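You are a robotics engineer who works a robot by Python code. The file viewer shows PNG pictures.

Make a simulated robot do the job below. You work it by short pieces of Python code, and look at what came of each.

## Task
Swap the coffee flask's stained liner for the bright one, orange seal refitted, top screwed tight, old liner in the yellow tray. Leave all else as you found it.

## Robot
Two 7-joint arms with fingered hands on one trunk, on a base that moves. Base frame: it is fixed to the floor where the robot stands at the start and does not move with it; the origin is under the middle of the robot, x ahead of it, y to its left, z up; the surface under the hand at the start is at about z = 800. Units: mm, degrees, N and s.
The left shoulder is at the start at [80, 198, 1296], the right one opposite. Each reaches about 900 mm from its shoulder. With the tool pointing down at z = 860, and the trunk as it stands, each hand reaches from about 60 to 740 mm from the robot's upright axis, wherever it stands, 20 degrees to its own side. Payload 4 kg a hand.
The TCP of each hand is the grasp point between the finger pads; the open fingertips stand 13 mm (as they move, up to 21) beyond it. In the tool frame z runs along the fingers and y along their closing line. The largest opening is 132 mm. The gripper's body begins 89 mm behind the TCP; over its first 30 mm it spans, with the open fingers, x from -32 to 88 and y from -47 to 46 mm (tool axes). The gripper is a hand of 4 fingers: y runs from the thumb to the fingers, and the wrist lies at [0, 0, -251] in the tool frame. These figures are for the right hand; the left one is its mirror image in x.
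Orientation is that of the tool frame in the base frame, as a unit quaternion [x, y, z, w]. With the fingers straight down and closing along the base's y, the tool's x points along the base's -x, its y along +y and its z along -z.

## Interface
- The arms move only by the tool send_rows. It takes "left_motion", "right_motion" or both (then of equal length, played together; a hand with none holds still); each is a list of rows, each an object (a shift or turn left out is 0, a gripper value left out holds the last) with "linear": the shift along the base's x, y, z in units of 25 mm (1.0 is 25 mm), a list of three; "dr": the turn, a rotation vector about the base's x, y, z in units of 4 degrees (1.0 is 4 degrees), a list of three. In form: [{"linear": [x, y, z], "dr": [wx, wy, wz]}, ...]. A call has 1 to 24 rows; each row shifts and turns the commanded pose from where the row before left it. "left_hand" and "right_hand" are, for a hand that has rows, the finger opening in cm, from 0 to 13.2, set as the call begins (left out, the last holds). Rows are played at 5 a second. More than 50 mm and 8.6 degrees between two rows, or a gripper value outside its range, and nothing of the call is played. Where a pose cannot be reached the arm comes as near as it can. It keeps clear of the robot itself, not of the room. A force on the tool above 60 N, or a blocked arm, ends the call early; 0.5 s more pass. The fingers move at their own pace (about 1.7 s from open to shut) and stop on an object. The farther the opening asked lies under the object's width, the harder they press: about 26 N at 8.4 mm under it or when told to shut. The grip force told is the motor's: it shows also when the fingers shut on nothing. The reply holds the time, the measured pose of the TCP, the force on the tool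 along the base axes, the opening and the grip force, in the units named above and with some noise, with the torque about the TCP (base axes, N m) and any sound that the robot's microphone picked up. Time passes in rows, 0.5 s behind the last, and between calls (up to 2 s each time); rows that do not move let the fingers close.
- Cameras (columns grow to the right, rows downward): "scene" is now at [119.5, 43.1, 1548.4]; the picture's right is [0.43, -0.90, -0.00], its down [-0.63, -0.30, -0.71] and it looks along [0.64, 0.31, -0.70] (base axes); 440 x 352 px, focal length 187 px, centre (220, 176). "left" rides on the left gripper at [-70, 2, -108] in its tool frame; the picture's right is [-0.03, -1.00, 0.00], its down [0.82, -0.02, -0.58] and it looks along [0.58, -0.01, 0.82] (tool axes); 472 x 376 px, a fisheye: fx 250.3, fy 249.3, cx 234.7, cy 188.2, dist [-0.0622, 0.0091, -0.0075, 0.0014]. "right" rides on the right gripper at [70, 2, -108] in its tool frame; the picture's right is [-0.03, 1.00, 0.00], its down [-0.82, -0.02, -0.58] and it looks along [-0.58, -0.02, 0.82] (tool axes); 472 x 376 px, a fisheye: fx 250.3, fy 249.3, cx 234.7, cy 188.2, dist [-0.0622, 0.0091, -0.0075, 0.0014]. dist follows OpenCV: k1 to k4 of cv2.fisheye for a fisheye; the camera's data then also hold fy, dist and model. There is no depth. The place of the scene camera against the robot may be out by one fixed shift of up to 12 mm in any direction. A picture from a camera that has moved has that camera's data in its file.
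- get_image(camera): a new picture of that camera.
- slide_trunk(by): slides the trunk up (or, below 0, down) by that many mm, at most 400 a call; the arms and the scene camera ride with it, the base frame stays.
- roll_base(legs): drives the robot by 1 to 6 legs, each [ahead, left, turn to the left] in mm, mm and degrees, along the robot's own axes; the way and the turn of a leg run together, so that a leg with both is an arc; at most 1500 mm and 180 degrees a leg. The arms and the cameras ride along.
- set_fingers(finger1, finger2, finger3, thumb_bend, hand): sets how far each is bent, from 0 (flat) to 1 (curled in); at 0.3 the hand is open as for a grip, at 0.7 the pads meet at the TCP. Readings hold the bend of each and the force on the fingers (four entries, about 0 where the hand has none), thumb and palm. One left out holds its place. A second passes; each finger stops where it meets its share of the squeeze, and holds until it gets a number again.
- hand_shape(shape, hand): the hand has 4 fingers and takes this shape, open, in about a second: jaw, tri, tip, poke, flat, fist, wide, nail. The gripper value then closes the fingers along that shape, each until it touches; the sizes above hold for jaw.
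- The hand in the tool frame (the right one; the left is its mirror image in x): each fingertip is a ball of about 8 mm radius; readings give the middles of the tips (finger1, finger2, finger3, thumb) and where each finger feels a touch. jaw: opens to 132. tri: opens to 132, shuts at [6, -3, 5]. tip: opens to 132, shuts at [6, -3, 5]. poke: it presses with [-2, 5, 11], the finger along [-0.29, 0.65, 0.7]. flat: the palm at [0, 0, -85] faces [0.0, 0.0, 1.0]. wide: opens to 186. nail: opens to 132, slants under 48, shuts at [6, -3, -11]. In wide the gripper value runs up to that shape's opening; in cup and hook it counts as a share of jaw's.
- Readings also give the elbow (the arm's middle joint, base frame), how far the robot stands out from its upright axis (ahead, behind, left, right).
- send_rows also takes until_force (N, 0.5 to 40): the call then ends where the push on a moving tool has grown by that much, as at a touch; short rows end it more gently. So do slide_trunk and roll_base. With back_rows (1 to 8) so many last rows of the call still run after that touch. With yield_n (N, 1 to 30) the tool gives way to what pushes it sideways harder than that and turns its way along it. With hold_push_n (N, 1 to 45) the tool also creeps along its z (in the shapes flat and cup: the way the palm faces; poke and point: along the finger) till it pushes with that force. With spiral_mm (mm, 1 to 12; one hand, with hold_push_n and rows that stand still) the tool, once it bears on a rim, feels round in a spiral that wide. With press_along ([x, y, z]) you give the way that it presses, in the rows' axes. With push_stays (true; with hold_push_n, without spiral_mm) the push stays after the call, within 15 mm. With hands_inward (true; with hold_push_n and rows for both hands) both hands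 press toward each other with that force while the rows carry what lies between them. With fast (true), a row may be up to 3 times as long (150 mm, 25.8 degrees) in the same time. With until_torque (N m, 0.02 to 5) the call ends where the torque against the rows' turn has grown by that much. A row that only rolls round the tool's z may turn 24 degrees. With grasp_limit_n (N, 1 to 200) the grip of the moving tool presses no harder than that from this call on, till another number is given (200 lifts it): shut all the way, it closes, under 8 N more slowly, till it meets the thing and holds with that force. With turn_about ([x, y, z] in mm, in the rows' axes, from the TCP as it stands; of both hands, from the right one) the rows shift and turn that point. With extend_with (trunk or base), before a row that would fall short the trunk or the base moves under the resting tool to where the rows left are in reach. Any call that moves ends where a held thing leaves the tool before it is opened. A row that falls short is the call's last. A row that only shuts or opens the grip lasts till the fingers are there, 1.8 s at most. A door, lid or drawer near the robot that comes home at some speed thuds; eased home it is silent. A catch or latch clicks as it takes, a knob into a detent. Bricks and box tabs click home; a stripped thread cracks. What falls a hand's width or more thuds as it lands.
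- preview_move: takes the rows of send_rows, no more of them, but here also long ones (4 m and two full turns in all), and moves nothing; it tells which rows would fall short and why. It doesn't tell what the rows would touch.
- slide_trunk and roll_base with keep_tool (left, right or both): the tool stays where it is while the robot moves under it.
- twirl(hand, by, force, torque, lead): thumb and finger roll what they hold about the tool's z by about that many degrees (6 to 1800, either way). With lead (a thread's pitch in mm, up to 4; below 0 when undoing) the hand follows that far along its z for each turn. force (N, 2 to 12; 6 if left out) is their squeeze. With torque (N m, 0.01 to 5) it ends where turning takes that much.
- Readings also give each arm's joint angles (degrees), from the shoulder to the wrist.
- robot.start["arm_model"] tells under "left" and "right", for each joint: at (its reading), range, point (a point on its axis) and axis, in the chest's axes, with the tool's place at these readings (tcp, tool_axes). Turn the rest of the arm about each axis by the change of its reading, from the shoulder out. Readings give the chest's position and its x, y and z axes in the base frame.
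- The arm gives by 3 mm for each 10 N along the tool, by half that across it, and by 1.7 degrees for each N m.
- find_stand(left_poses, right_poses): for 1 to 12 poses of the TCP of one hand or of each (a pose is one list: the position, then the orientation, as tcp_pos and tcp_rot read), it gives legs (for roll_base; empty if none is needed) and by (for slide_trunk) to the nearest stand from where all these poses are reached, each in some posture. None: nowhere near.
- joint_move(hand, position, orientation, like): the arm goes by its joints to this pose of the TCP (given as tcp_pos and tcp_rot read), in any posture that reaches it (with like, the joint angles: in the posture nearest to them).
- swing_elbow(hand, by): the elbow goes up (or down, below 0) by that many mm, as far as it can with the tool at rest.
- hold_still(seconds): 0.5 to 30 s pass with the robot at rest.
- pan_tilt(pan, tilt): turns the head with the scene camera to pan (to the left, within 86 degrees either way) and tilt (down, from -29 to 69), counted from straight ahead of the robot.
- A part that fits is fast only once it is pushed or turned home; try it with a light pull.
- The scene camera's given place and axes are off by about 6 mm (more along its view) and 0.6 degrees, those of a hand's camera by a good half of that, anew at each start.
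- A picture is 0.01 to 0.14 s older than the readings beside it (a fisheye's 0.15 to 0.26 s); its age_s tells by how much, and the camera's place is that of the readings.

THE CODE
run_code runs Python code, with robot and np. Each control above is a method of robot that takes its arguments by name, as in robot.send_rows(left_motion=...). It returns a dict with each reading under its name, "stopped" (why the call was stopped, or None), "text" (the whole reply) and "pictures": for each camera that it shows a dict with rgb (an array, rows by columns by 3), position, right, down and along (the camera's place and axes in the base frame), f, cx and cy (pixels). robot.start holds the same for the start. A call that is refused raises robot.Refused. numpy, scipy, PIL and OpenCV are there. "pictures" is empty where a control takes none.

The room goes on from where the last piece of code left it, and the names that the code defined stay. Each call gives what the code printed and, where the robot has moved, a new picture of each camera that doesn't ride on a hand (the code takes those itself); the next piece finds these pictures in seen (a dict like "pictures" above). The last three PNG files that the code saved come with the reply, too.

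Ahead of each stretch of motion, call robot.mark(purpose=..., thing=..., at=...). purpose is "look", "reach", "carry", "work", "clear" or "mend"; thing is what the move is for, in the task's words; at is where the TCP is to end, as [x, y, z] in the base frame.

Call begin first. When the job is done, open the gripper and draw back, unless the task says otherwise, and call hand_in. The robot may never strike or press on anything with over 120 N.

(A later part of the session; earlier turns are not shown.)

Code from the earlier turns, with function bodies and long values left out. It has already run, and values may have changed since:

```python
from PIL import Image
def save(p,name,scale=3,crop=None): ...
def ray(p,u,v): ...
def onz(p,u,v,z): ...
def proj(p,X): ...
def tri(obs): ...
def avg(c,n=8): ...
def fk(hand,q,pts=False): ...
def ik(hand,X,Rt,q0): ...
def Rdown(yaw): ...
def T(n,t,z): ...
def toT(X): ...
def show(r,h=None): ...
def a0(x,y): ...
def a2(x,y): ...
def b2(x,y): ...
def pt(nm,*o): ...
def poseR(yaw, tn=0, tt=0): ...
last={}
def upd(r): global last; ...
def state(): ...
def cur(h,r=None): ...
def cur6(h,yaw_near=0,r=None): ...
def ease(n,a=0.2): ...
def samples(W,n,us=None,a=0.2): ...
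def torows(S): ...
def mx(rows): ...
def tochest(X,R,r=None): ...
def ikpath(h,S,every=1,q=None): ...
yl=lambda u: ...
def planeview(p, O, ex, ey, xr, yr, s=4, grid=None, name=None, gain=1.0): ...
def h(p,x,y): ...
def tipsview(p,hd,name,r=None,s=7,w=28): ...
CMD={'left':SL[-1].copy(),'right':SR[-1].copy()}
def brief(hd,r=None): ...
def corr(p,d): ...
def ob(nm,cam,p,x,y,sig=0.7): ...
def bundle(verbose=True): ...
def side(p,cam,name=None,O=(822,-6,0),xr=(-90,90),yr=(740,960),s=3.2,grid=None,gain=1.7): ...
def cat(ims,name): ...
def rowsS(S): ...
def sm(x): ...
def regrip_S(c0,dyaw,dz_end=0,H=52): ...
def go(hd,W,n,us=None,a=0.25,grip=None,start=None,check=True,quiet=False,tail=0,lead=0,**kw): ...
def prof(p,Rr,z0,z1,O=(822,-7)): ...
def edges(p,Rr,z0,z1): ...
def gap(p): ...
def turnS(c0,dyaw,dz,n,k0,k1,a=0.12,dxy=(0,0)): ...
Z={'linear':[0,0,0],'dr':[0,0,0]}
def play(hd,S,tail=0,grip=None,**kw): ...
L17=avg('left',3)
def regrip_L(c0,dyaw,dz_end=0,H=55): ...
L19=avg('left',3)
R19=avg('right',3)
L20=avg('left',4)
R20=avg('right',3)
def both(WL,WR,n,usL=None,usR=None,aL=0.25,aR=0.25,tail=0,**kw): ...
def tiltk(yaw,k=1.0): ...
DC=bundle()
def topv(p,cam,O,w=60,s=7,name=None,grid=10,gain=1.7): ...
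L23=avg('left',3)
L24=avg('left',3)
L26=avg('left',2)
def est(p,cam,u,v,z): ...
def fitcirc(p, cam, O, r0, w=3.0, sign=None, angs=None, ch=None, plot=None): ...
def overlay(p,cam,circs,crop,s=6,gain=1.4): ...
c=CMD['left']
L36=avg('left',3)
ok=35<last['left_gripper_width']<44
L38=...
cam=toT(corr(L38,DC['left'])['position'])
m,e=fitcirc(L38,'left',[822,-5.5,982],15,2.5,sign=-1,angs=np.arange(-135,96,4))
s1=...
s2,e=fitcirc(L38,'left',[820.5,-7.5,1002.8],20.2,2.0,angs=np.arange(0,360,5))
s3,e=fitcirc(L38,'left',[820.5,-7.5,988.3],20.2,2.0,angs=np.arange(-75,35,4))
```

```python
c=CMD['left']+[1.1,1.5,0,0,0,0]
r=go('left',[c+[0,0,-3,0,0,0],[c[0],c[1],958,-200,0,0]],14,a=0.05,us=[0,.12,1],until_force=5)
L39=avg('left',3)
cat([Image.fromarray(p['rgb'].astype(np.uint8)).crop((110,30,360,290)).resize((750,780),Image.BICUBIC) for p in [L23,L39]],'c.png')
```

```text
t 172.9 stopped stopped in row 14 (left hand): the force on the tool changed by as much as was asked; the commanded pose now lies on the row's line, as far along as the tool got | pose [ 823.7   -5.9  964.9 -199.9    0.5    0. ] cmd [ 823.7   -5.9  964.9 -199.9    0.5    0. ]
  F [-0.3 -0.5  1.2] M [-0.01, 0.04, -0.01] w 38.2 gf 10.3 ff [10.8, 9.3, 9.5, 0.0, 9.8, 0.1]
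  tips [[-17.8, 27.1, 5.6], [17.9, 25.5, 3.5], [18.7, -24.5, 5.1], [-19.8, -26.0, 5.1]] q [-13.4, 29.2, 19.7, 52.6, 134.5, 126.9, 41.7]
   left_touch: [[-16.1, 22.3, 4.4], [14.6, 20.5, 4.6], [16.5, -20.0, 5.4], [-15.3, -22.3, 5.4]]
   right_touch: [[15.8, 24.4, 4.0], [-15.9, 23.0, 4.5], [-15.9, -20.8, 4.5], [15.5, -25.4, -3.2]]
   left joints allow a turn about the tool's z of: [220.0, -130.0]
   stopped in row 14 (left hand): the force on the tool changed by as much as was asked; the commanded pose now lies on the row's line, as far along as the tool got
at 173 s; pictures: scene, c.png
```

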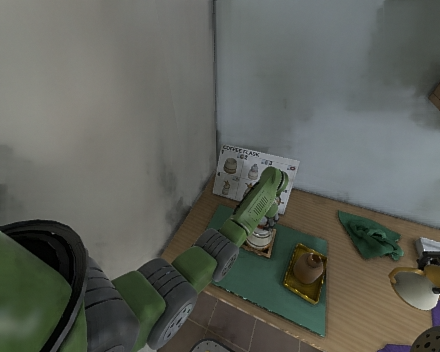

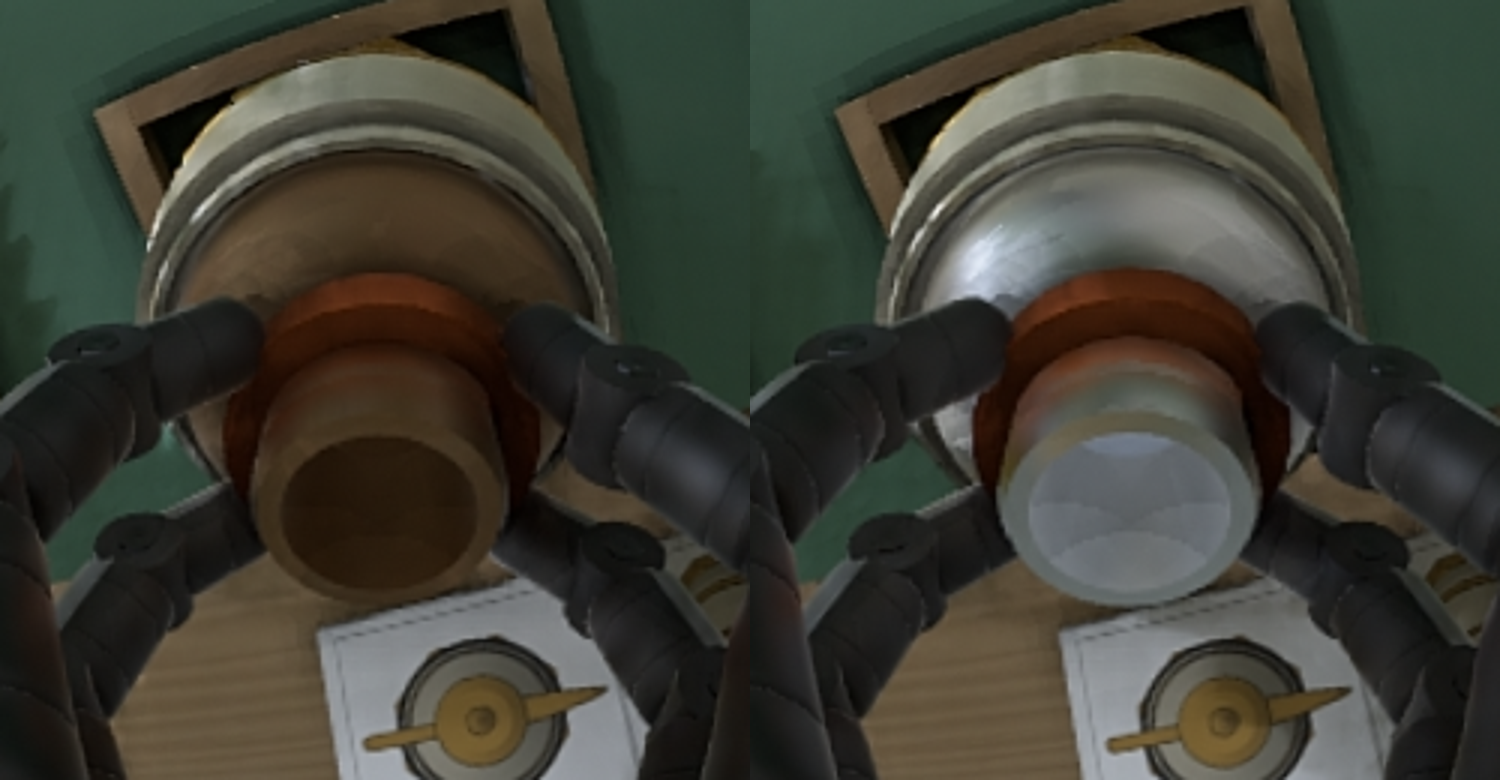

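```python
robot.mark(purpose='carry',thing='coffee flask top',at=T(821,-8,1029).tolist())
c=CMD['left']; cr=CMD['right']
SL=samples([c,[c[0],c[1],1003,-200,0,0],[795,40,1040,-203,-2,-2],[735,150,1070,-210,-7,-6],[700,205,1080,-215,-9,-8]],15,a=0.3)
SL=np.vstack([[c]*2,SL,[SL[-1]]*5])
SR=samples([cr,[775,-360,1112,-70,*tiltk(-70)],[815,-130,1126,-70,*tiltk(-70)],[821,-5.8,1118,-70,*tiltk(-70)]],19,a=0.3)
SR=np.vstack([[cr]*3,SR])
print(len(SL),len(SR),np.linalg.norm((SL-SR)[:,:2],axis=1).min())
rl,rr=torows(SL)+[Z]*2,torows(SR)+[Z]*2; print(mx(rl),mx(rr))
pv=robot.preview_move(left_motion=rl,right_motion=rr); print(pv['text'])
if 'fall short' not in pv['text']:
    r=upd(robot.send_rows(left_motion=rl,right_motion=rr,left_hand=7.0)); CMD['left']=SL[-1].copy(); CMD['right']=SR[-1].copy(); brief('left'); brief('right')
    L40=avg('left',4); R40=avg('right',3); save(L40,'l.png',2.5)
    cat([side(p,'left',yr=(860,1120),xr=(-80,80),s=4,grid=20,gain=1.5) for p in [L20,L40]],'c.png')
    cat([Image.fromarray(p['rgb'].astype(np.uint8)).crop((110,0,360,340)).resize((625,850),Image.BICUBIC) for p in [R20,R40]],'c2.png')
```

```text
23 23 243.0589228973089
(np.float64(29.44531850842519), np.float64(1.992338386794783)) (np.float64(34.168957938936266), np.float64(1.1112062222274656e-16))
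every row is in reach
left fingertips at the last pose, as now bent (base frame): [[522.0, 460.0, 1073.0], [556.0, 455.0, 1081.0], [565.0, 505.0, 1077.0], [530.0, 512.0, 1070.0]]
right fingertips at the last pose, as now bent (base frame): [[752.0, 376.0, 1115.0], [776.0, 349.0, 1115.0], [740.0, 313.0, 1115.0], [713.0, 337.0, 1115.0]]
t 180.1 stopped None | pose [ 697.5  205.9 1079.9 -214.9   -9.3   -7.9] cmd [ 700.  205. 1080. -215.   -9.   -8.]
  F [ 0.1 -0.   0.2] M [0.0, -0.02, 0.04] w 68.9 gf 0.0 ff [0.0, 0.1, 0.0, 0.0, 0.1, 0.0]
  tips [[-17.7, 42.8, 5.0], [17.9, 42.7, 4.9], [17.8, -42.3, 4.9], [-19.2, -41.7, 5.1]] q [18.5, -19.6, 70.6, 72.8, 119.0, 163.2, -27.1]
   left_mean force: [-0.01, 0.21, 0.01]
   right_mean force: [-0.18, -0.03, -1.66]
   right_touch: [[15.7, 24.1, 4.0], [-15.7, 23.3, 4.0], [-15.4, -21.2, 4.4], [16.3, -24.8, -3.6]]
   left joints allow a turn about the tool's z of: [160.0, -200.0]
   right joints allow a turn about the tool's z of: [50.0, -310.0]
t 180.1 stopped None | pose [ 820.4   -8.9 1119.8  -70.1    0.4   -0.9] cmd [ 821.    -5.8 1118.   -70.     0.3   -0.9]
  F [-0.1  0.3 -1.7] M [-0.01, -0.03, -0.01] w 40.0 gf 25.9 ff [27.9, 28.8, 29.2, 0.0, 27.7, 0.0]
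  tips [[18.1, 27.1, 4.7], [-17.7, 26.4, 4.3], [-17.5, -24.7, 3.5], [18.3, -26.9, 3.9]] q [-27.0, 47.9, 17.0, 50.9, 115.7, 152.8, 119.5]
   left_mean force: [-0.01, 0.21, 0.01]
   right_mean force: [-0.18, -0.03, -1.66]
   right_touch: [[15.7, 24.1, 4.0], [-15.7, 23.3, 4.0], [-15.4, -21.2, 4.4], [16.3, -24.8, -3.6]]
   left joints allow a turn about the tool's z of: [160.0, -200.0]
   right joints allow a turn about the tool's z of: [50.0, -310.0]
at 180 s; pictures: scene, l.png, c.png, c2.png
```

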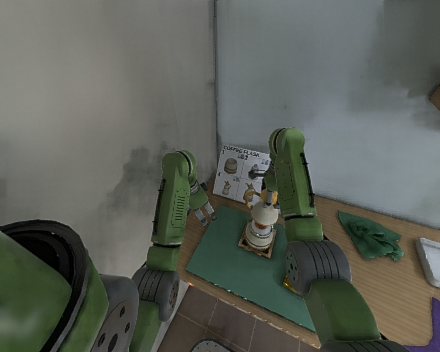

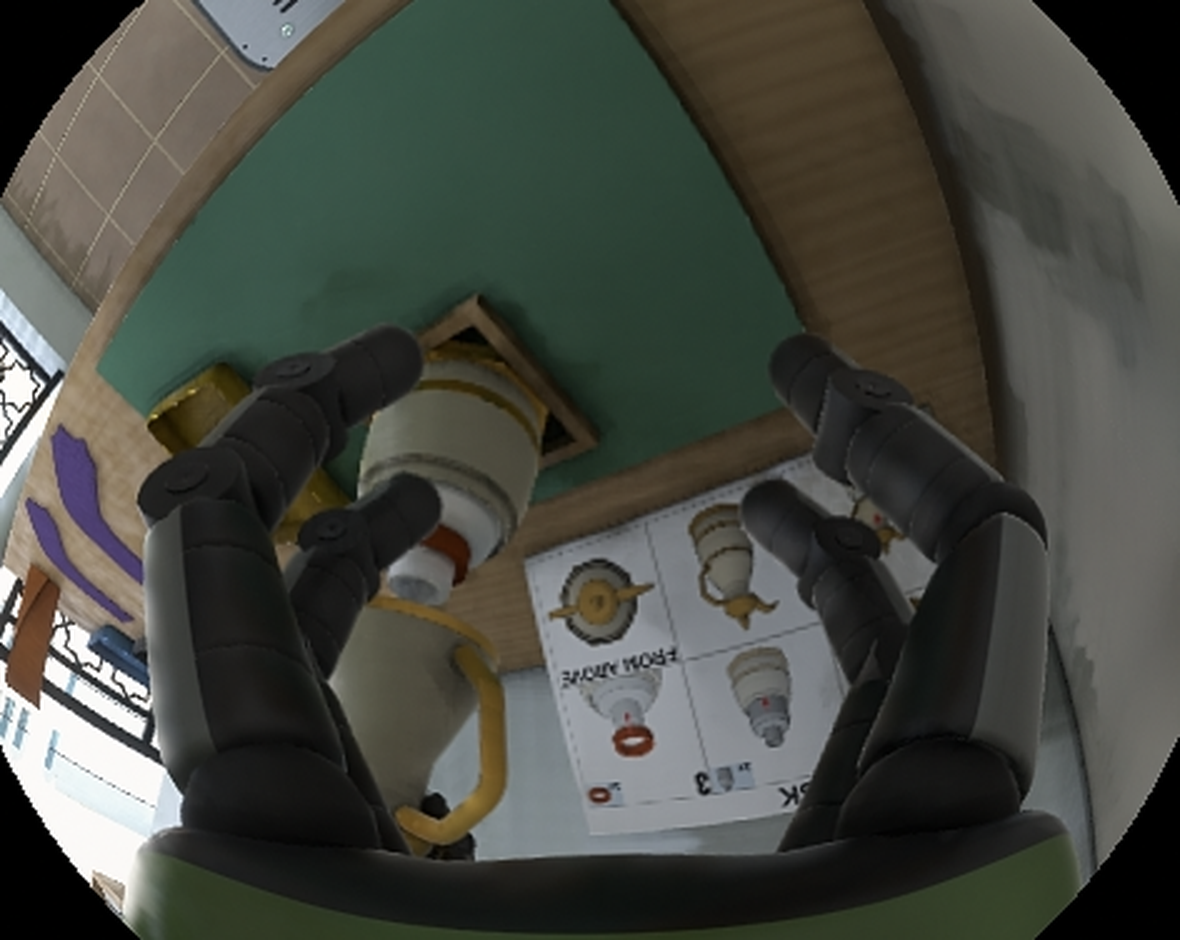

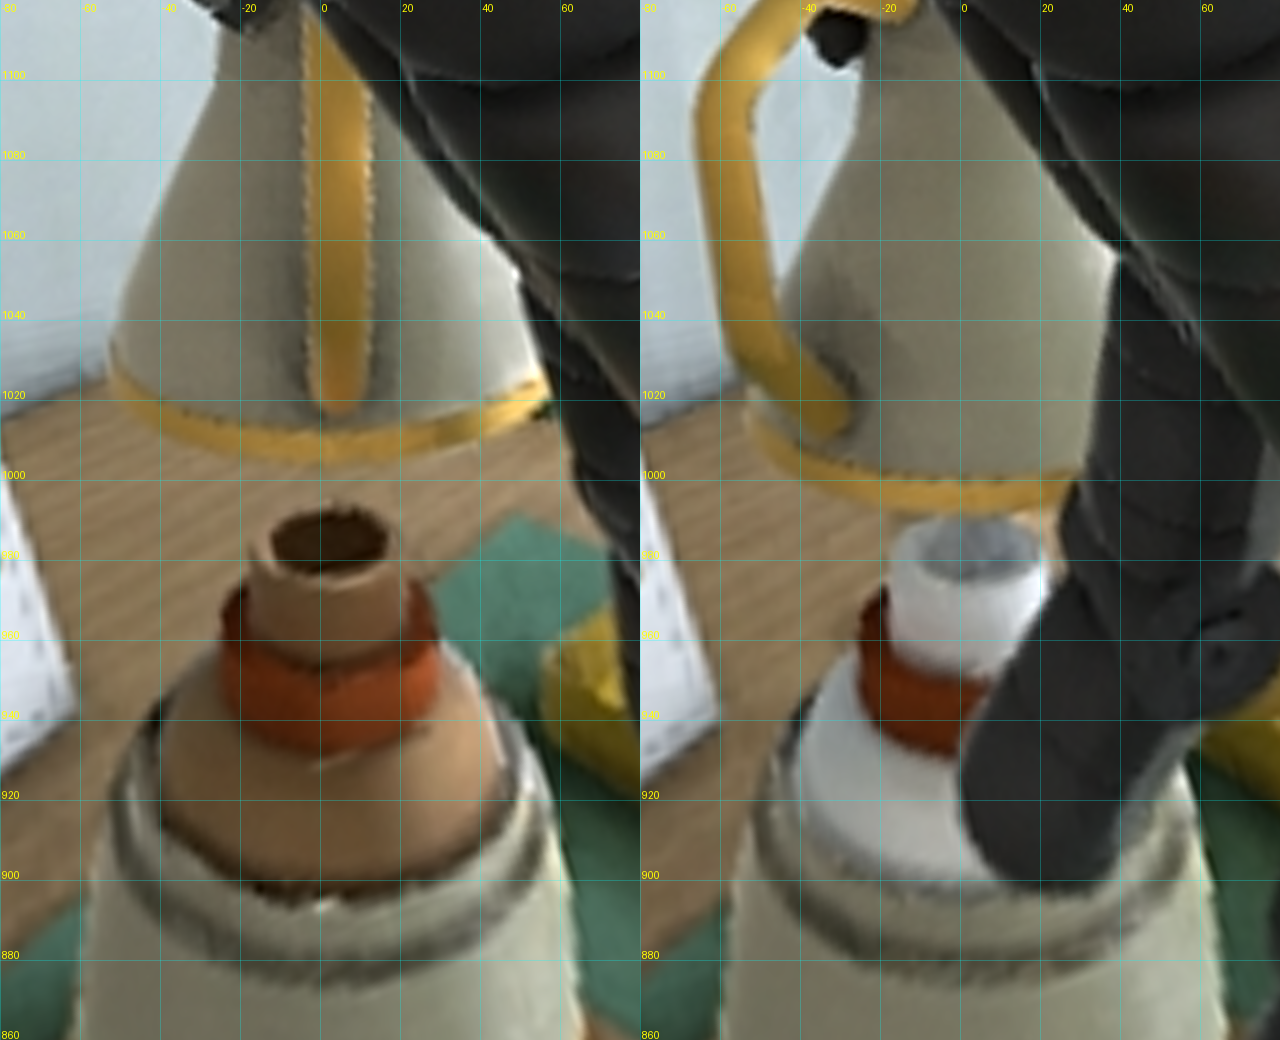

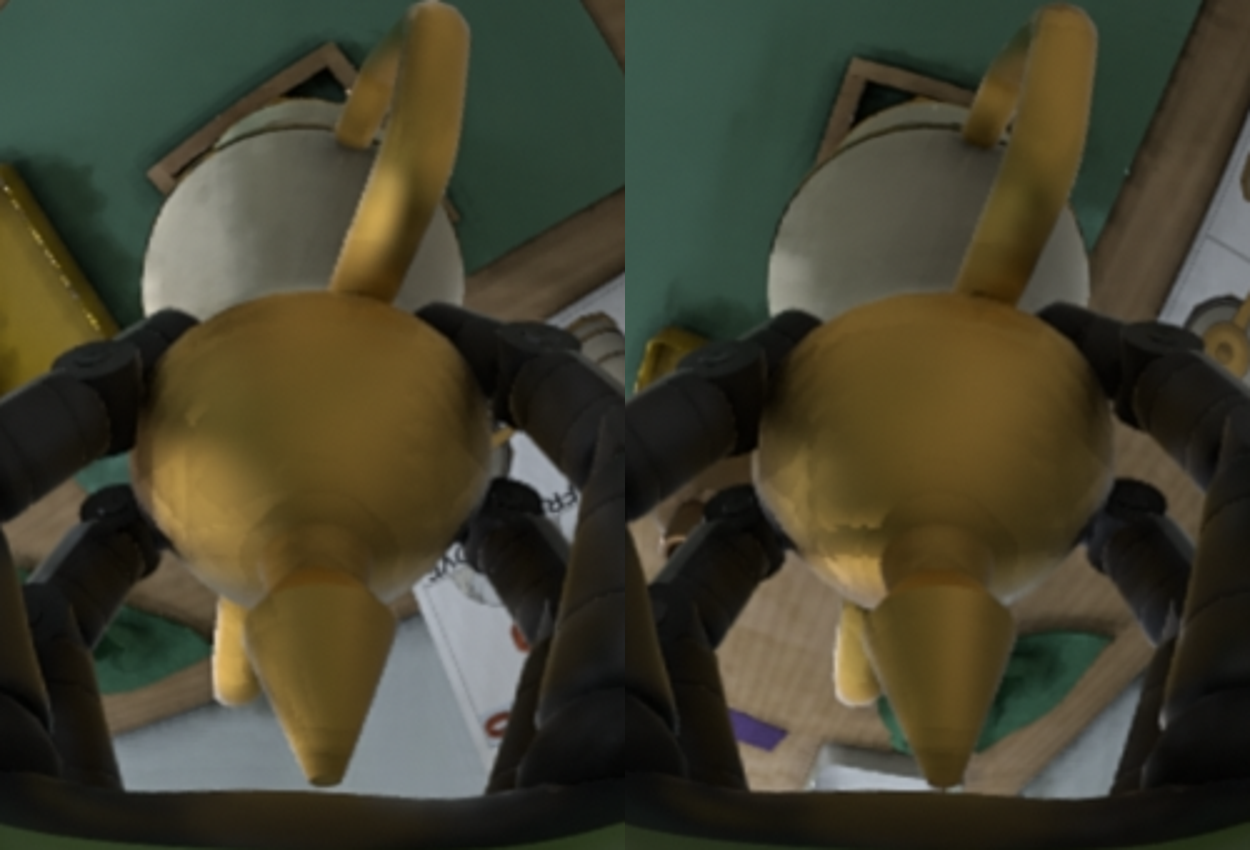

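```python
cr=CMD['right']; SR=samples([cr,[821,-5.3,1043,-70,*tiltk(-70)]],7,a=0.5); rr=torows(SR)+[Z]*2
r=upd(robot.send_rows(right_motion=rr,left_motion=[Z]*len(rr),left_hand=13.2)); CMD['right']=SR[-1].copy(); brief('right')
L41=avg('left',4); R41=avg('right',3)
cat([side(p,'left',yr=(850,990),xr=(-75,80),s=5,grid=10,gain=1.5) for p in [L19,L41]],'c.png')
cat([Image.fromarray(np.clip(p['rgb']*1.4,0,255).astype(np.uint8)).crop((155,20,315,150)).resize((800,650),Image.BICUBIC) for p in [R19,R41]],'c2.png')
```

```text
t 182.4 stopped None | pose [ 822.3   -8.6 1043.4  -70.1    0.4   -0.7] cmd [ 821.    -5.3 1043.   -70.     0.3   -0.9]
  F [ 0.7  0.  -1.3] M [-0.0, 0.01, 0.0] w 40.0 gf 25.7 ff [28.0, 28.9, 29.3, 0.1, 27.7, 0.1]
  tips [[18.1, 27.1, 4.7], [-17.7, 26.4, 4.3], [-17.5, -24.7, 3.5], [18.3, -26.9, 3.9]] q [-27.0, 48.0, 5.4, 54.0, 129.6, 135.0, 133.4]
   left_mean force: [0.08, -0.16, 0.13]
   right_mean force: [0.11, -0.1, -1.79]
   right_touch: [[15.9, 24.2, 4.1], [-15.5, 22.4, 3.5], [-16.7, -21.5, 3.7], [15.7, -24.8, -2.7]]
   left joints allow a turn about the tool's z of: [160.0, -200.0]
   right joints allow a turn about the tool's z of: [40.0, -320.0]
at 182 s; pictures: scene, c.png, c2.png
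```

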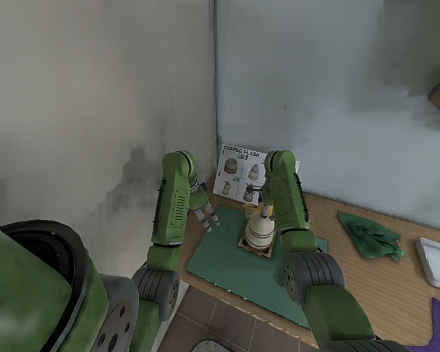

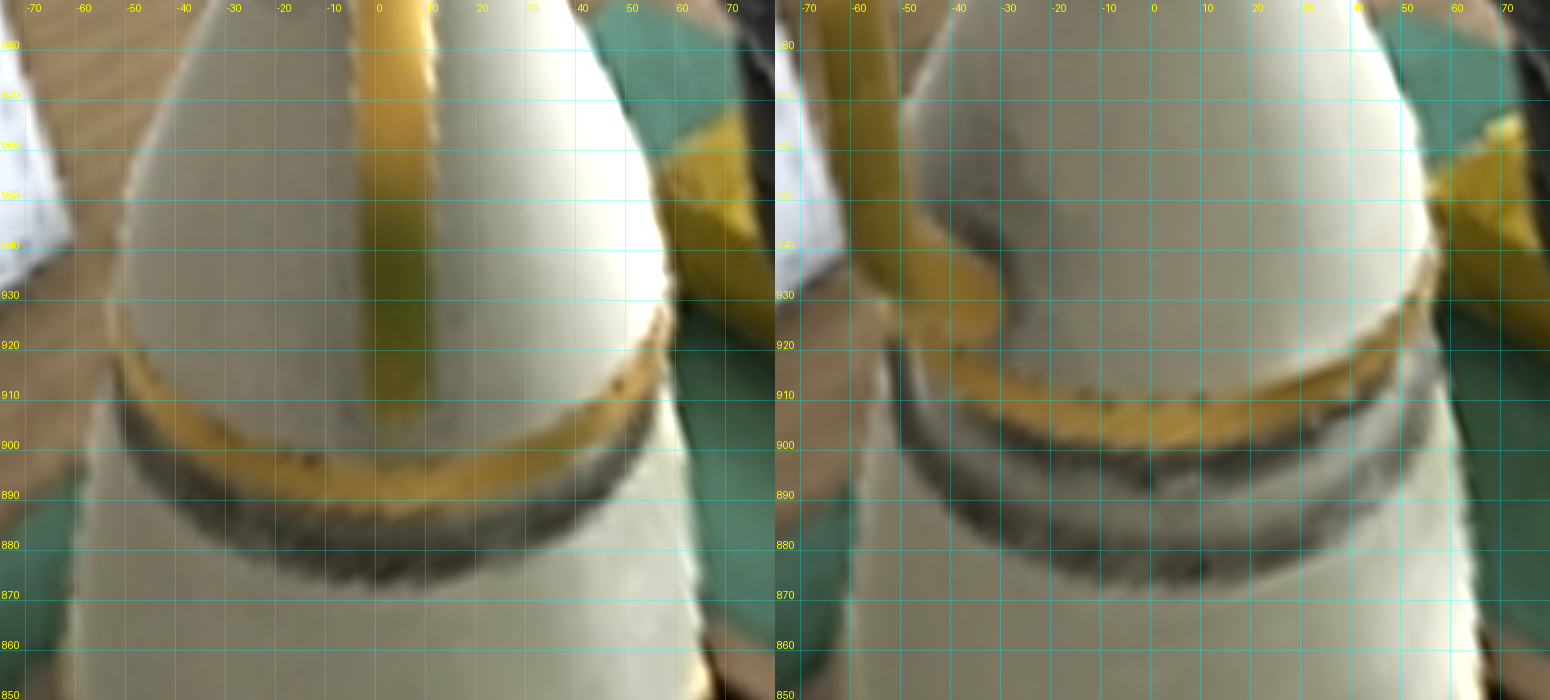

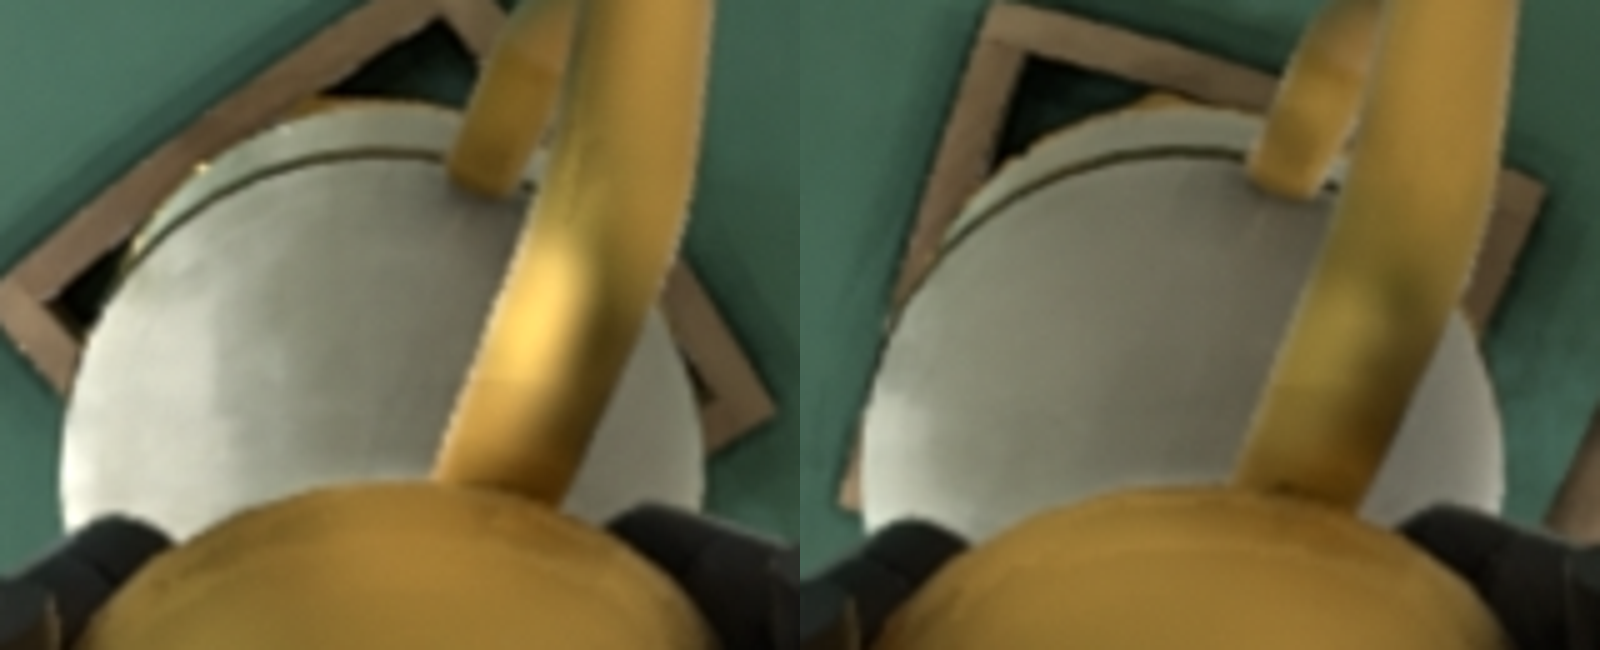

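```python
cr=CMD['right']
r=go('right',[[821,-5.5,1021,-70,*tiltk(-70)]],11,a=0.02,until_force=5,check=False)
L42=avg('left',4); print(gap(L42))
cat([side(p,'left',yr=(850,990),xr=(-75,80),s=5,grid=10,gain=1.5) for p in [L17,L42]],'c.png')
```

```text
t 185.1 stopped stopped in row 11 (right hand): the force on the tool changed by as much as was asked; the commanded pose now lies on the row's line, as far along as the tool got | pose [ 820.1   -6.9 1028.4  -70.1    0.    -1.4] cmd [ 820.1   -6.9 1028.4  -70.1    0.    -1.4]
  F [-0.9 -1.1 -0.5] M [-0.1, -0.13, -0.02] w 39.7 gf 25.9 ff [28.1, 29.1, 30.8, 0.0, 28.4, 0.1]
  tips [[18.1, 27.1, 4.7], [-17.7, 26.4, 4.3], [-17.5, -24.7, 3.5], [18.3, -26.9, 3.9]] q [-27.3, 47.4, 4.0, 54.2, 131.5, 131.3, 136.0]
   right_touch: [[16.0, 24.6, 4.1], [-16.2, 23.1, 4.4], [-16.2, -21.1, 4.5], [16.7, -26.1, -4.2]]
   right joints allow a turn about the tool's z of: [30.0, -320.0]
   stopped in row 11 (right hand): the force on the tool changed by as much as was asked; the commanded pose now lies on the row's line, as far along as the tool got
((np.float64(935.5752207022554), np.float64(920.547151563799)), (np.float64(868.0088487033375), np.float64(857.6372580197988)))
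at 185 s; pictures: scene, c.png
```

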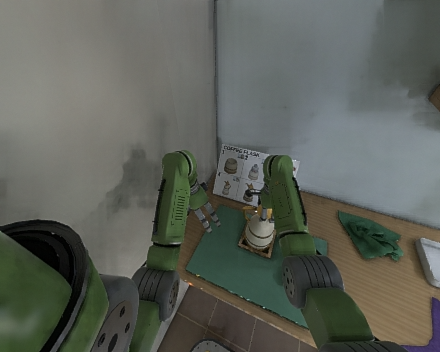

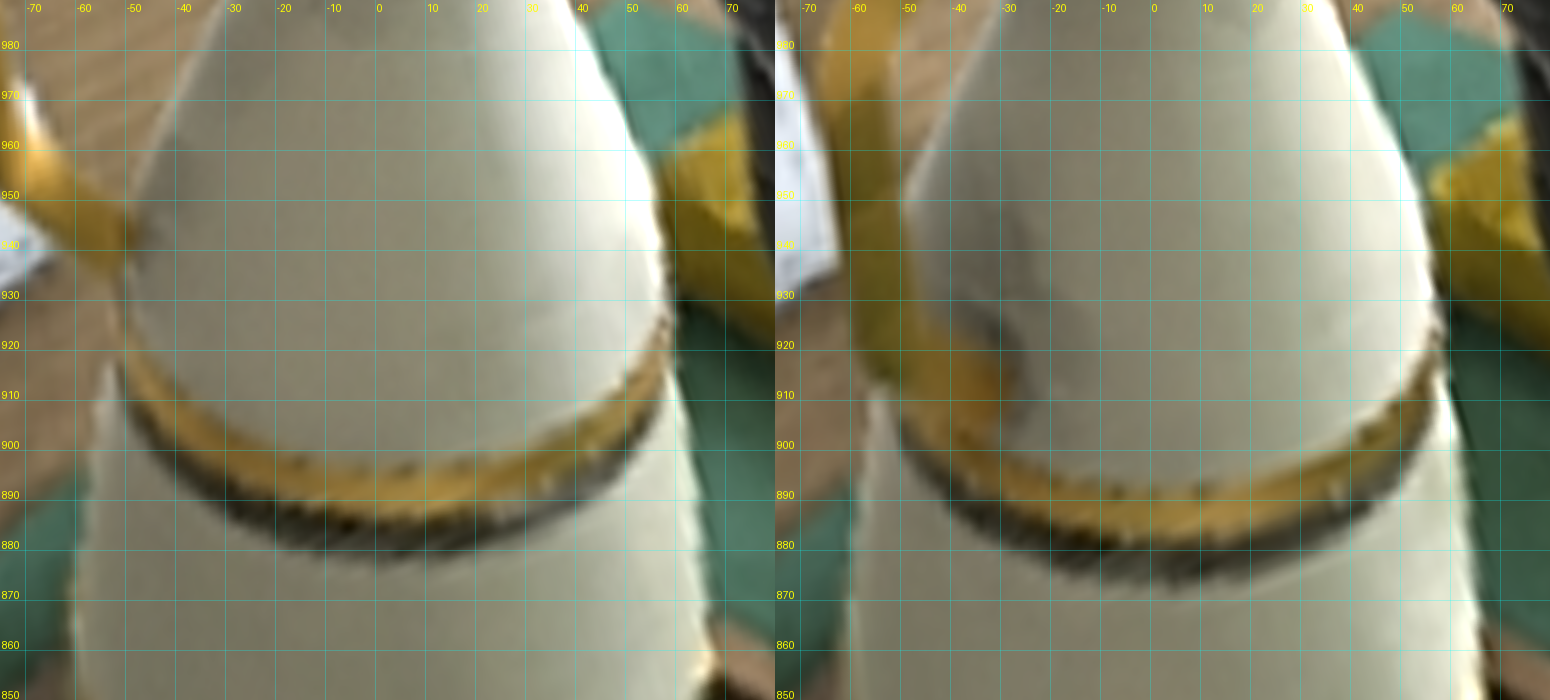

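```python
CMD['right']=np.array([821,-5.5,1028,-70,*tiltk(-70)])
robot.mark(purpose='work',thing='coffee flask top',at=T(821,-8,1027).tolist())
S=turnS(CMD['right'],-34,0,6,1.0,1.0,a=0.3); S[:,2]+=-1.8*sm(np.arange(7)/2.)
r=play('right',S)
L43=avg('left',3); print(gap(L43))
```

```text
t 186.8 stopped None | pose [ 819.8   -6.6 1028.  -104.    -0.6   -1.1] cmd [ 821.    -5.5 1026.2 -104.    -0.2   -1. ]
  F [-2.4 -2.6  4. ] M [-0.27, -0.14, 0.06] w 39.7 gf 25.8 ff [28.0, 28.6, 31.8, 0.1, 28.6, 0.1]
  tips [[18.1, 27.1, 4.7], [-17.7, 26.4, 4.3], [-17.5, -24.7, 3.5], [18.3, -26.9, 3.9]] q [-27.4, 49.3, 1.4, 54.4, 131.3, 131.2, 170.0]
   right_touch: [[16.3, 24.7, 4.1], [-16.0, 22.9, 3.5], [-16.8, -20.7, 3.8], [16.1, -25.9, -5.3]]
   right joints allow a turn about the tool's z of: [0.0, -350.0]
((np.float64(938.3259779672043), np.float64(922.9173884003732)), (np.float64(871.0820859745947), np.float64(860.7545065689962)))
at 187 s; pictures: scene
```

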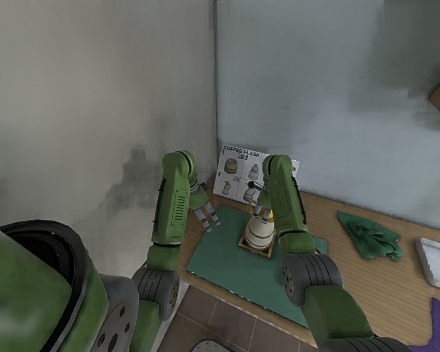

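```python
robot.mark(purpose='reach',thing='coffee flask top',at=T(821,-8,1027).tolist())
S=regrip_L(CMD['right'],345,0.8); 
pv=robot.preview_move(right_motion=torows(S));print(pv['text'].split('\n')[0])
if 'fall short' not in pv['text']:
    r=play('right',S,grip=9.2)
    R44=avg('right',2); save(R44,'r.png',2)
    L44=avg('left',3); print(gap(L44))
```

```text
every row is in reach
t 197.7 stopped None | pose [ 819.9   -7.4 1026.5  240.9   -0.3    0.1] cmd [ 821.    -5.5 1027.   241.     0.     0. ]
  F [1.2 0.4 0.9] M [0.01, -0.0, 0.04] w 86.2 gf 0.0 ff [0.0, 0.0, 0.0, 0.0, 0.0, 0.1]
  tips [[17.9, 52.9, 5.2], [-17.8, 53.1, 4.9], [-17.2, -54.0, 4.5], [18.2, -54.4, 5.6]] q [-27.1, 40.2, 37.9, 16.0, 141.5, 115.5, -165.5]
   right joints allow a turn about the tool's z of: [340.0, -10.0]
((np.float64(936.185685205722), np.float64(920.870842990277)), (np.float64(868.6211574943915), np.float64(858.2308392174787)))
at 198 s; pictures: scene, r.png
```

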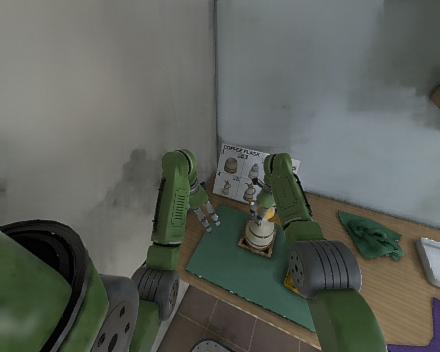

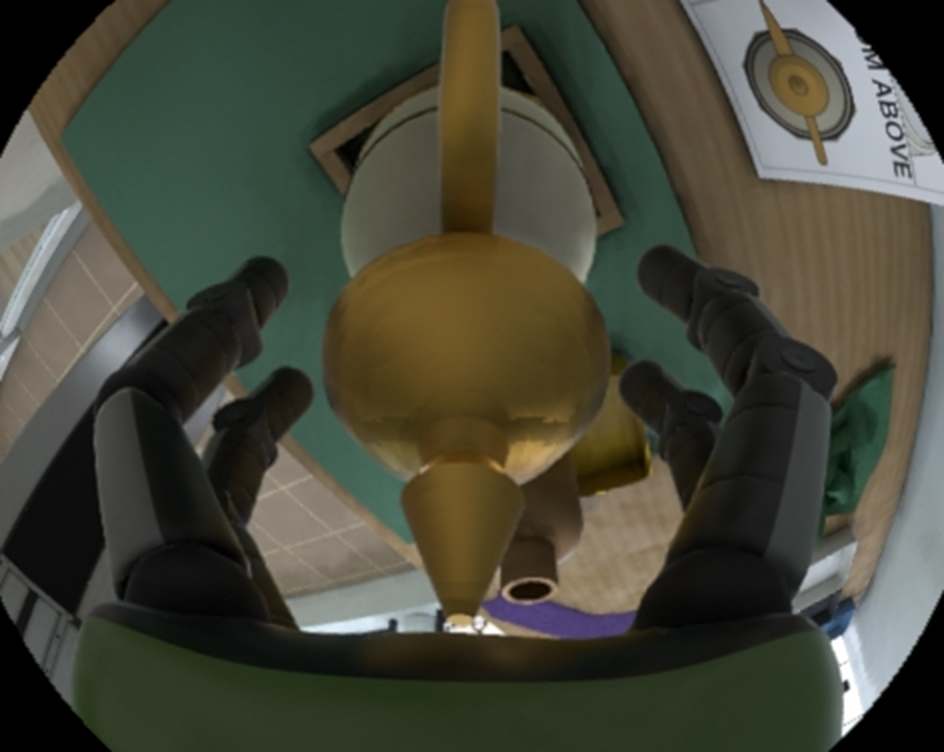

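```python
r=go('right',[CMD['right']+[0,0,0.01,0,0,0]],5,grip=0,check=False,grasp_limit_n=200)
def strokeS(c0,dyaw,n=24,k=1.0,dz0=-1.0):
    w=np.r_[0.3,0.55,0.8,np.ones(n-6),0.8,0.55,0.3]; dy=w/w.sum()*dyaw
    S=np.tile(c0,(n+1,1)); S[:,3]+=np.r_[0,np.cumsum(dy)]; y=np.radians(S[:,3])
    kk=np.r_[0,.5,np.ones(n-1)]*k; S[1:,4]=(kk*np.cos(y))[1:]; S[1:,5]=(kk*np.sin(y))[1:]
    S[:,2]+=np.r_[0,.5,np.ones(n-1)]*dz0
    return S
robot.mark(purpose='work',thing='coffee flask top',at=T(821,-8,1024).tolist())
S=strokeS(CMD['right'],-342); print(mx(torows(S)))
print(robot.preview_move(right_motion=torows(S))['text'].split('\n')[0])
r=play('right',S,hold_push_n=3,until_torque=0.6)
L45=avg('left',3); print(gap(L45))
cat([side(p,'left',yr=(850,990),xr=(-75,80),s=5,grid=10,gain=1.5) for p in [L44,L45]],'c.png')
```

```text
t 201.1 stopped None | pose [ 820.    -7.8 1026.1  240.9   -0.4   -0.4] cmd [ 821.    -5.5 1027.   241.     0.     0. ]
  F [-1.4 -1.2  0.3] M [-0.18, -0.25, 0.08] w 40.5 gf 26.1 ff [25.3, 23.4, 21.6, 0.1, 22.8, 0.0]
  tips [[17.9, 26.7, 5.4], [-17.6, 26.2, 4.8], [-17.7, -25.0, 4.2], [19.3, -26.7, 4.3]] q [-27.3, 39.8, 38.3, 16.3, 141.2, 115.4, -165.2]
   left_mean force: [-0.13, 0.01, 0.07]
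   right_mean force: [-0.04, -0.35, -0.08]
   right_touch: [[15.6, 23.6, 5.7], [-15.5, 23.0, 4.7], [-15.5, -21.0, 4.0], [16.2, -23.7, -1.2]]
   right joints allow a turn about the tool's z of: [340.0, -10.0]
(np.float64(0.5), np.float64(16.056338028169034))
every row is in reach
t 206.4 stopped None | pose [ 819.6   -8.9 1021.1 -101.3   -0.6   -1.2] cmd [ 821.    -5.5 1026.  -101.    -0.2   -1. ]
  F [ 1.1 -1.3  2.7] M [-0.06, -0.03, 0.01] w 41.1 gf 26.2 ff [27.3, 26.8, 25.3, 0.0, 26.0, 0.1]
  tips [[17.9, 26.7, 5.4], [-17.6, 26.2, 4.8], [-17.7, -25.0, 4.2], [19.3, -26.3, 3.7]] q [-27.4, 48.1, 2.9, 54.1, 131.4, 130.9, 167.5]
   right_touch: [[15.3, 23.2, 5.7], [-16.6, 23.3, 4.5], [-17.0, -22.2, 4.3], [15.6, -22.9, 2.3]]
   right joints allow a turn about the tool's z of: [0.0, -350.0]
((np.float64(933.6689513407445), np.float64(921.3589551793534)), (np.float64(869.3872508913871), np.float64(858.8751387617948)))
at 206 s; pictures: scene, c.png
```

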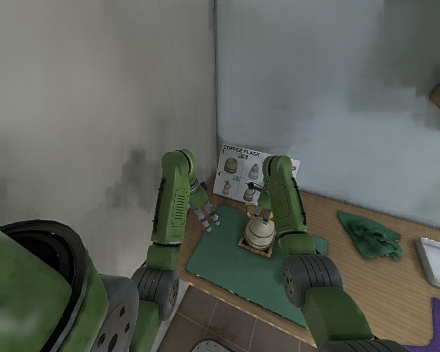

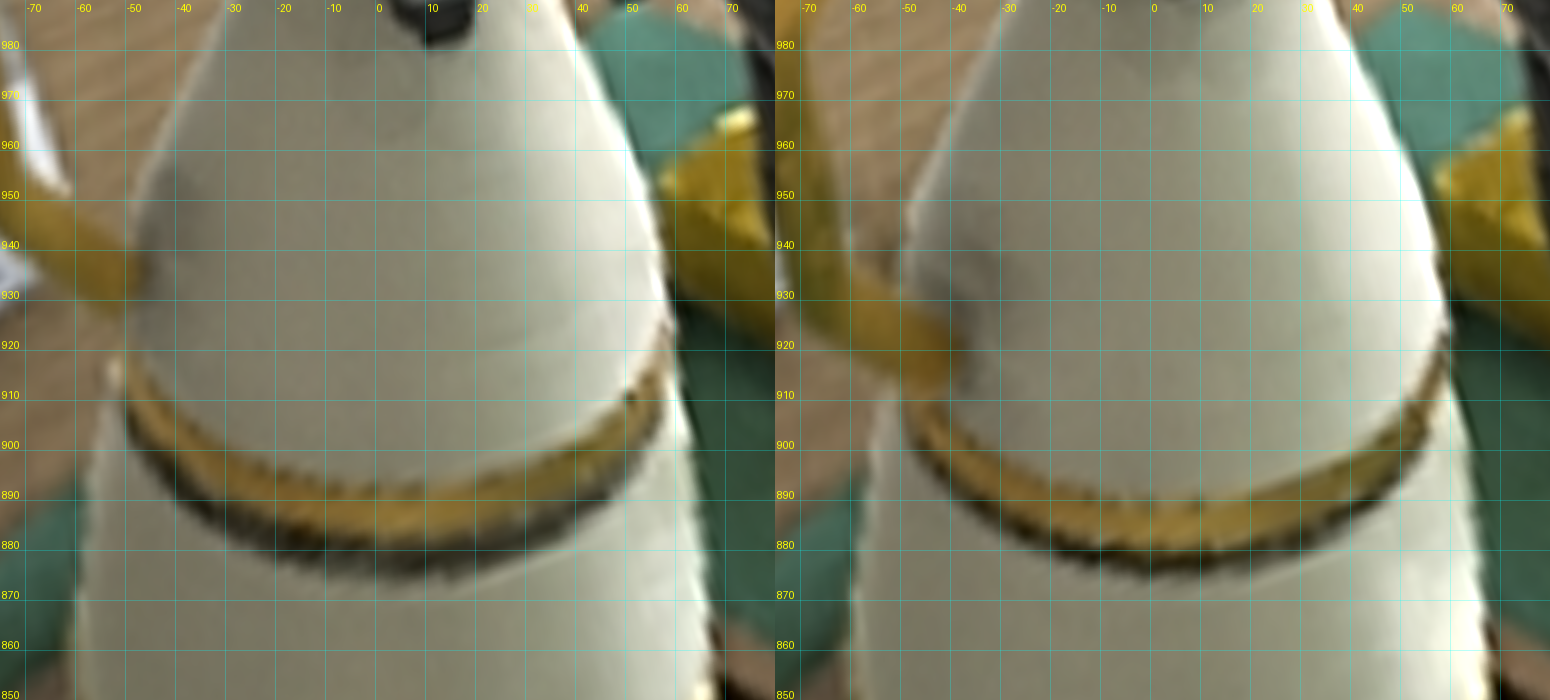

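```python
CMD['right'][2]=1020.3
robot.mark(purpose='reach',thing='coffee flask top',at=T(821,-8,1023).tolist())
S=regrip_L(CMD['right'],345,2.5)
pv=robot.preview_move(right_motion=torows(S));print(pv['text'].split('\n')[0])
if 'fall short' not in pv['text']:
    r=play('right',S,grip=9.2)
    R46=avg('right',2); save(R46,'r.png',2)
```

```text
every row is in reach
t 213.0 stopped None | pose [ 819.3   -6.5 1023.2  243.9   -0.1   -0. ] cmd [ 821.    -5.5 1022.8  244.     0.     0. ]
  F [-0.5  0.3  0.1] M [-0.0, 0.01, -0.01] w 88.4 gf 0.0 ff [0.0, 0.0, 0.0, 0.0, 0.0, 0.0]
  tips [[18.3, 54.0, 5.5], [-18.1, 54.3, 4.8], [-18.0, -54.6, 5.4], [18.5, -54.4, 4.9]] q [-27.2, 40.1, 38.2, 15.3, 142.0, 114.5, -168.0]
   right joints allow a turn about the tool's z of: [350.0, 0.0]
at 213 s; pictures: scene, r.png
```

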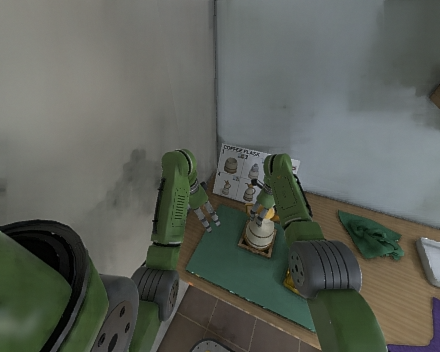

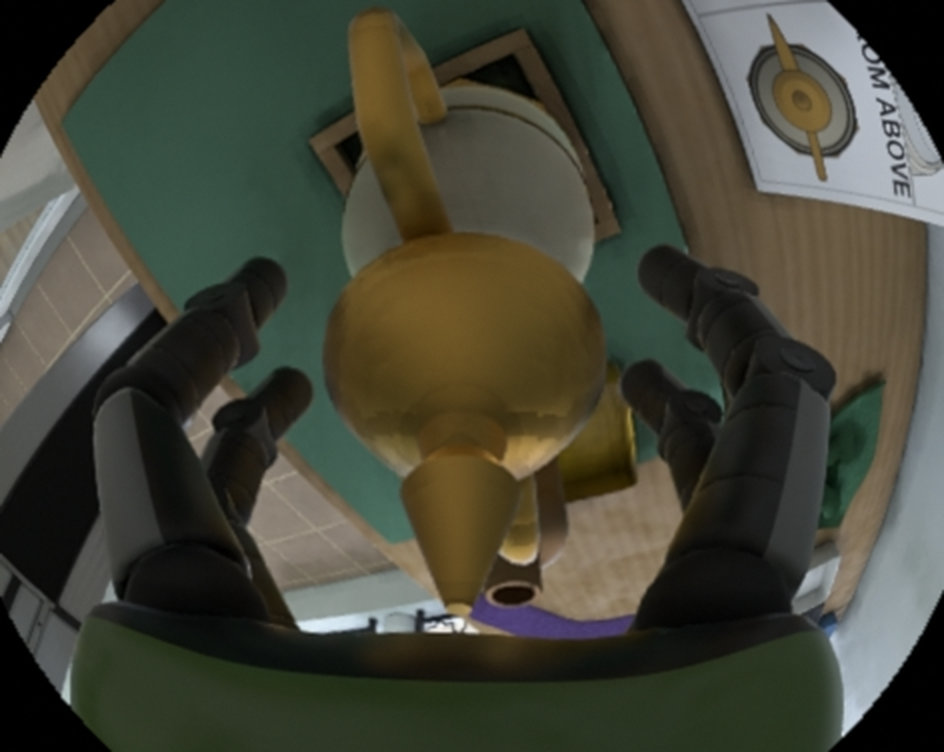

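```python
r=go('right',[CMD['right']+[0,0,0.01,0,0,0]],5,grip=0,check=False)
robot.mark(purpose='work',thing='coffee flask top',at=T(821,-8,1020).tolist())
S=strokeS(CMD['right'],-346,dz0=-0.5)
print(robot.preview_move(right_motion=torows(S))['text'].split('\n')[0])
r=play('right',S,hold_push_n=2,until_torque=0.6)
L47=avg('left',3); print(gap(L47)); R47=avg('right',2)
cat([side(p,'left',yr=(850,990),xr=(-75,80),s=5,grid=10,gain=1.5) for p in [L45,L47]],'c.png')
```

```text
t 216.9 stopped None | pose [ 820.7   -7.6 1022.2  243.7   -0.4   -0.4] cmd [ 821.    -5.5 1022.8  244.     0.     0. ]
  F [-1.1 -0.6  0.7] M [-0.18, -0.12, -0.04] w 41.4 gf 26.2 ff [26.3, 25.3, 23.2, 0.1, 24.8, 0.1]
  tips [[17.8, 26.9, 4.4], [-18.1, 26.7, 4.7], [-17.9, -25.5, 3.4], [19.3, -25.5, 4.5]] q [-27.3, 40.0, 38.2, 15.4, 141.8, 114.3, -167.5]
   left_mean force: [-0.04, -0.12, -0.11]
   right_mean force: [-0.08, -0.4, 0.1]
   right_touch: [[15.6, 23.3, 4.6], [-14.9, 24.5, 5.0], [-16.7, -22.2, 4.2], [14.1, -24.3, 2.1]]
   right joints allow a turn about the tool's z of: [350.0, 0.0]
every row is in reach
t 222.3 stopped None | pose [ 819.5   -6.8 1018.8 -102.4   -0.4   -1. ] cmd [ 821.    -5.5 1022.3 -102.    -0.2   -1. ]
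  F [-2.1 -1.4  0.4] M [-0.06, -0.06, 0.03] w 41.4 gf 25.4 ff [26.3, 24.8, 25.8, 0.0, 25.5, 0.0]
  tips [[17.8, 26.9, 4.4], [-18.1, 26.7, 4.7], [-17.9, -25.5, 3.4], [19.3, -25.5, 4.5]] q [-27.5, 48.6, 2.6, 53.1, 132.2, 130.0, 169.3]
   right_touch: [[16.5, 22.5, 5.8], [-14.7, 24.2, 5.0], [-15.7, -21.5, 4.0], [15.0, -22.0, 3.3]]
   right joints allow a turn about the tool's z of: [0.0, -350.0]
((np.float64(930.9894589766512), np.float64(920.4266928634911)), (np.float64(868.8976631079478), np.float64(858.2329090454269)))
at 222 s; pictures: scene, c.png
```

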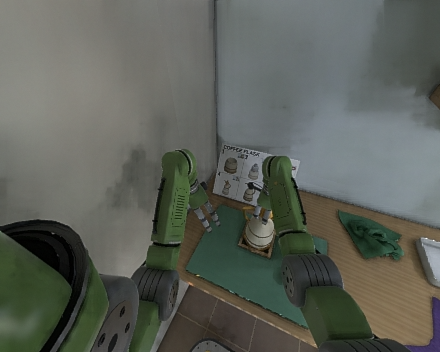

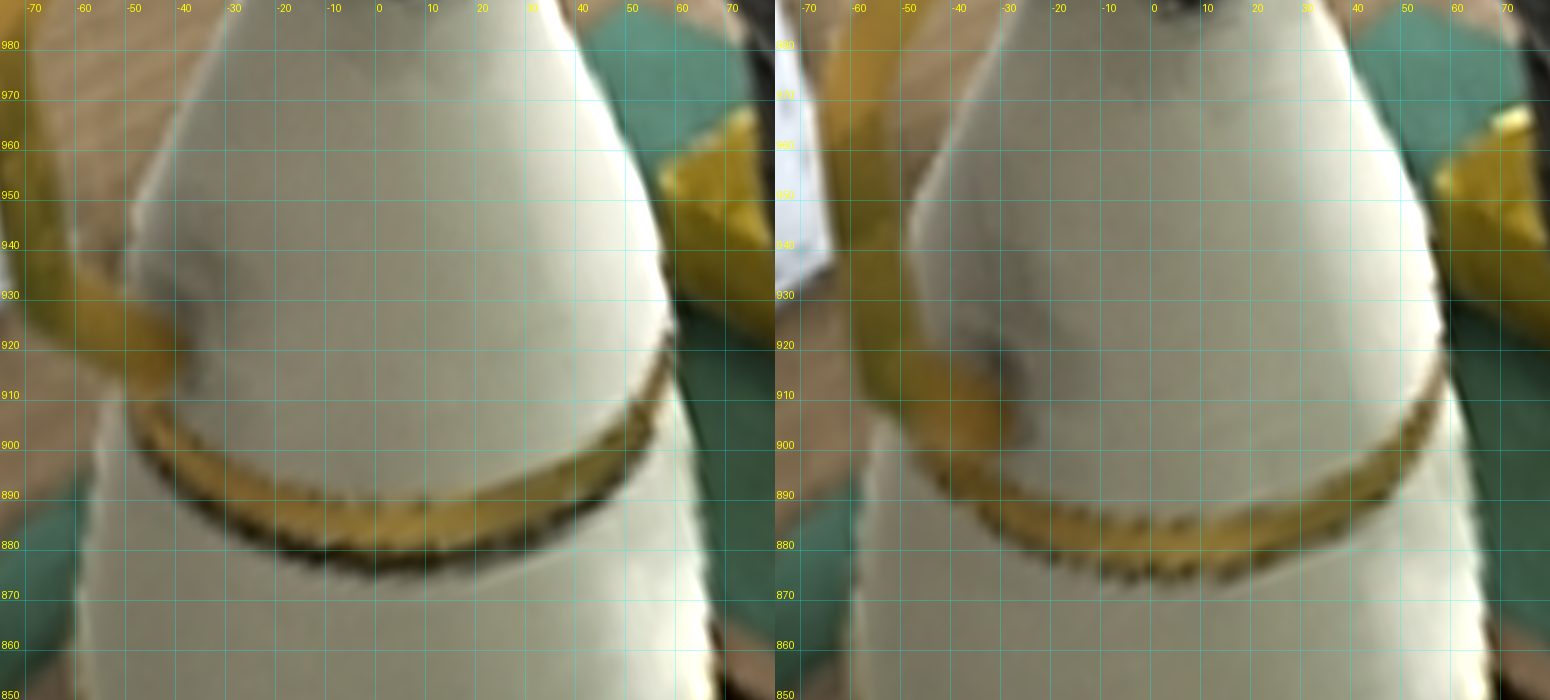

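```python
CMD['right'][2]=1018.5
def regrip_M(c0,dyaw,dz_end=0,H=55,m=10):
    sg=np.sign(dyaw); dzs=[0,0,.27*H,.46*H,.27*H]+[0]*m+list(-(H-dz_end)*np.array([.3,.46,.24]))
    mid=np.array([.7,.92]+[1]*(m-4)+[.92,.7]); rest=abs(dyaw)-2*17.5
    dy=np.r_[0,0,3,6,8.5,mid/mid.sum()*rest,8.5,6,3]*sg
    S=np.tile(c0,(m+9,1)); S[:,2]+=np.r_[0,np.cumsum(dzs)]; S[:,3]+=np.r_[0,np.cumsum(dy)]; S[3:,4:]=0; return S
robot.mark(purpose='reach',thing='coffee flask top',at=T(821,-8,1021).tolist())
S=regrip_M(CMD['right'],208,2.0)
r=play('right',S,grip=9.2)
R48=avg('right',2); save(R48,'r.png',2)
```

```text
t 231.8 stopped None | pose [ 819.7   -7.2 1020.   106.    -0.1    0.3] cmd [ 821.    -5.5 1020.5  106.     0.     0. ]
  F [-1.2  0.  -0.2] M [-0.03, 0.01, 0.0] w 87.4 gf 0.1 ff [0.1, 0.0, 0.1, 0.1, 0.1, 0.0]
  tips [[18.6, 54.0, 4.9], [-17.7, 53.8, 5.2], [-17.6, -54.0, 5.2], [18.5, -54.2, 5.9]] q [-27.2, 41.2, 27.9, 28.3, 138.8, 120.5, -33.4]
   right joints allow a turn about the tool's z of: [210.0, -140.0]
at 232 s; pictures: scene, r.png
```

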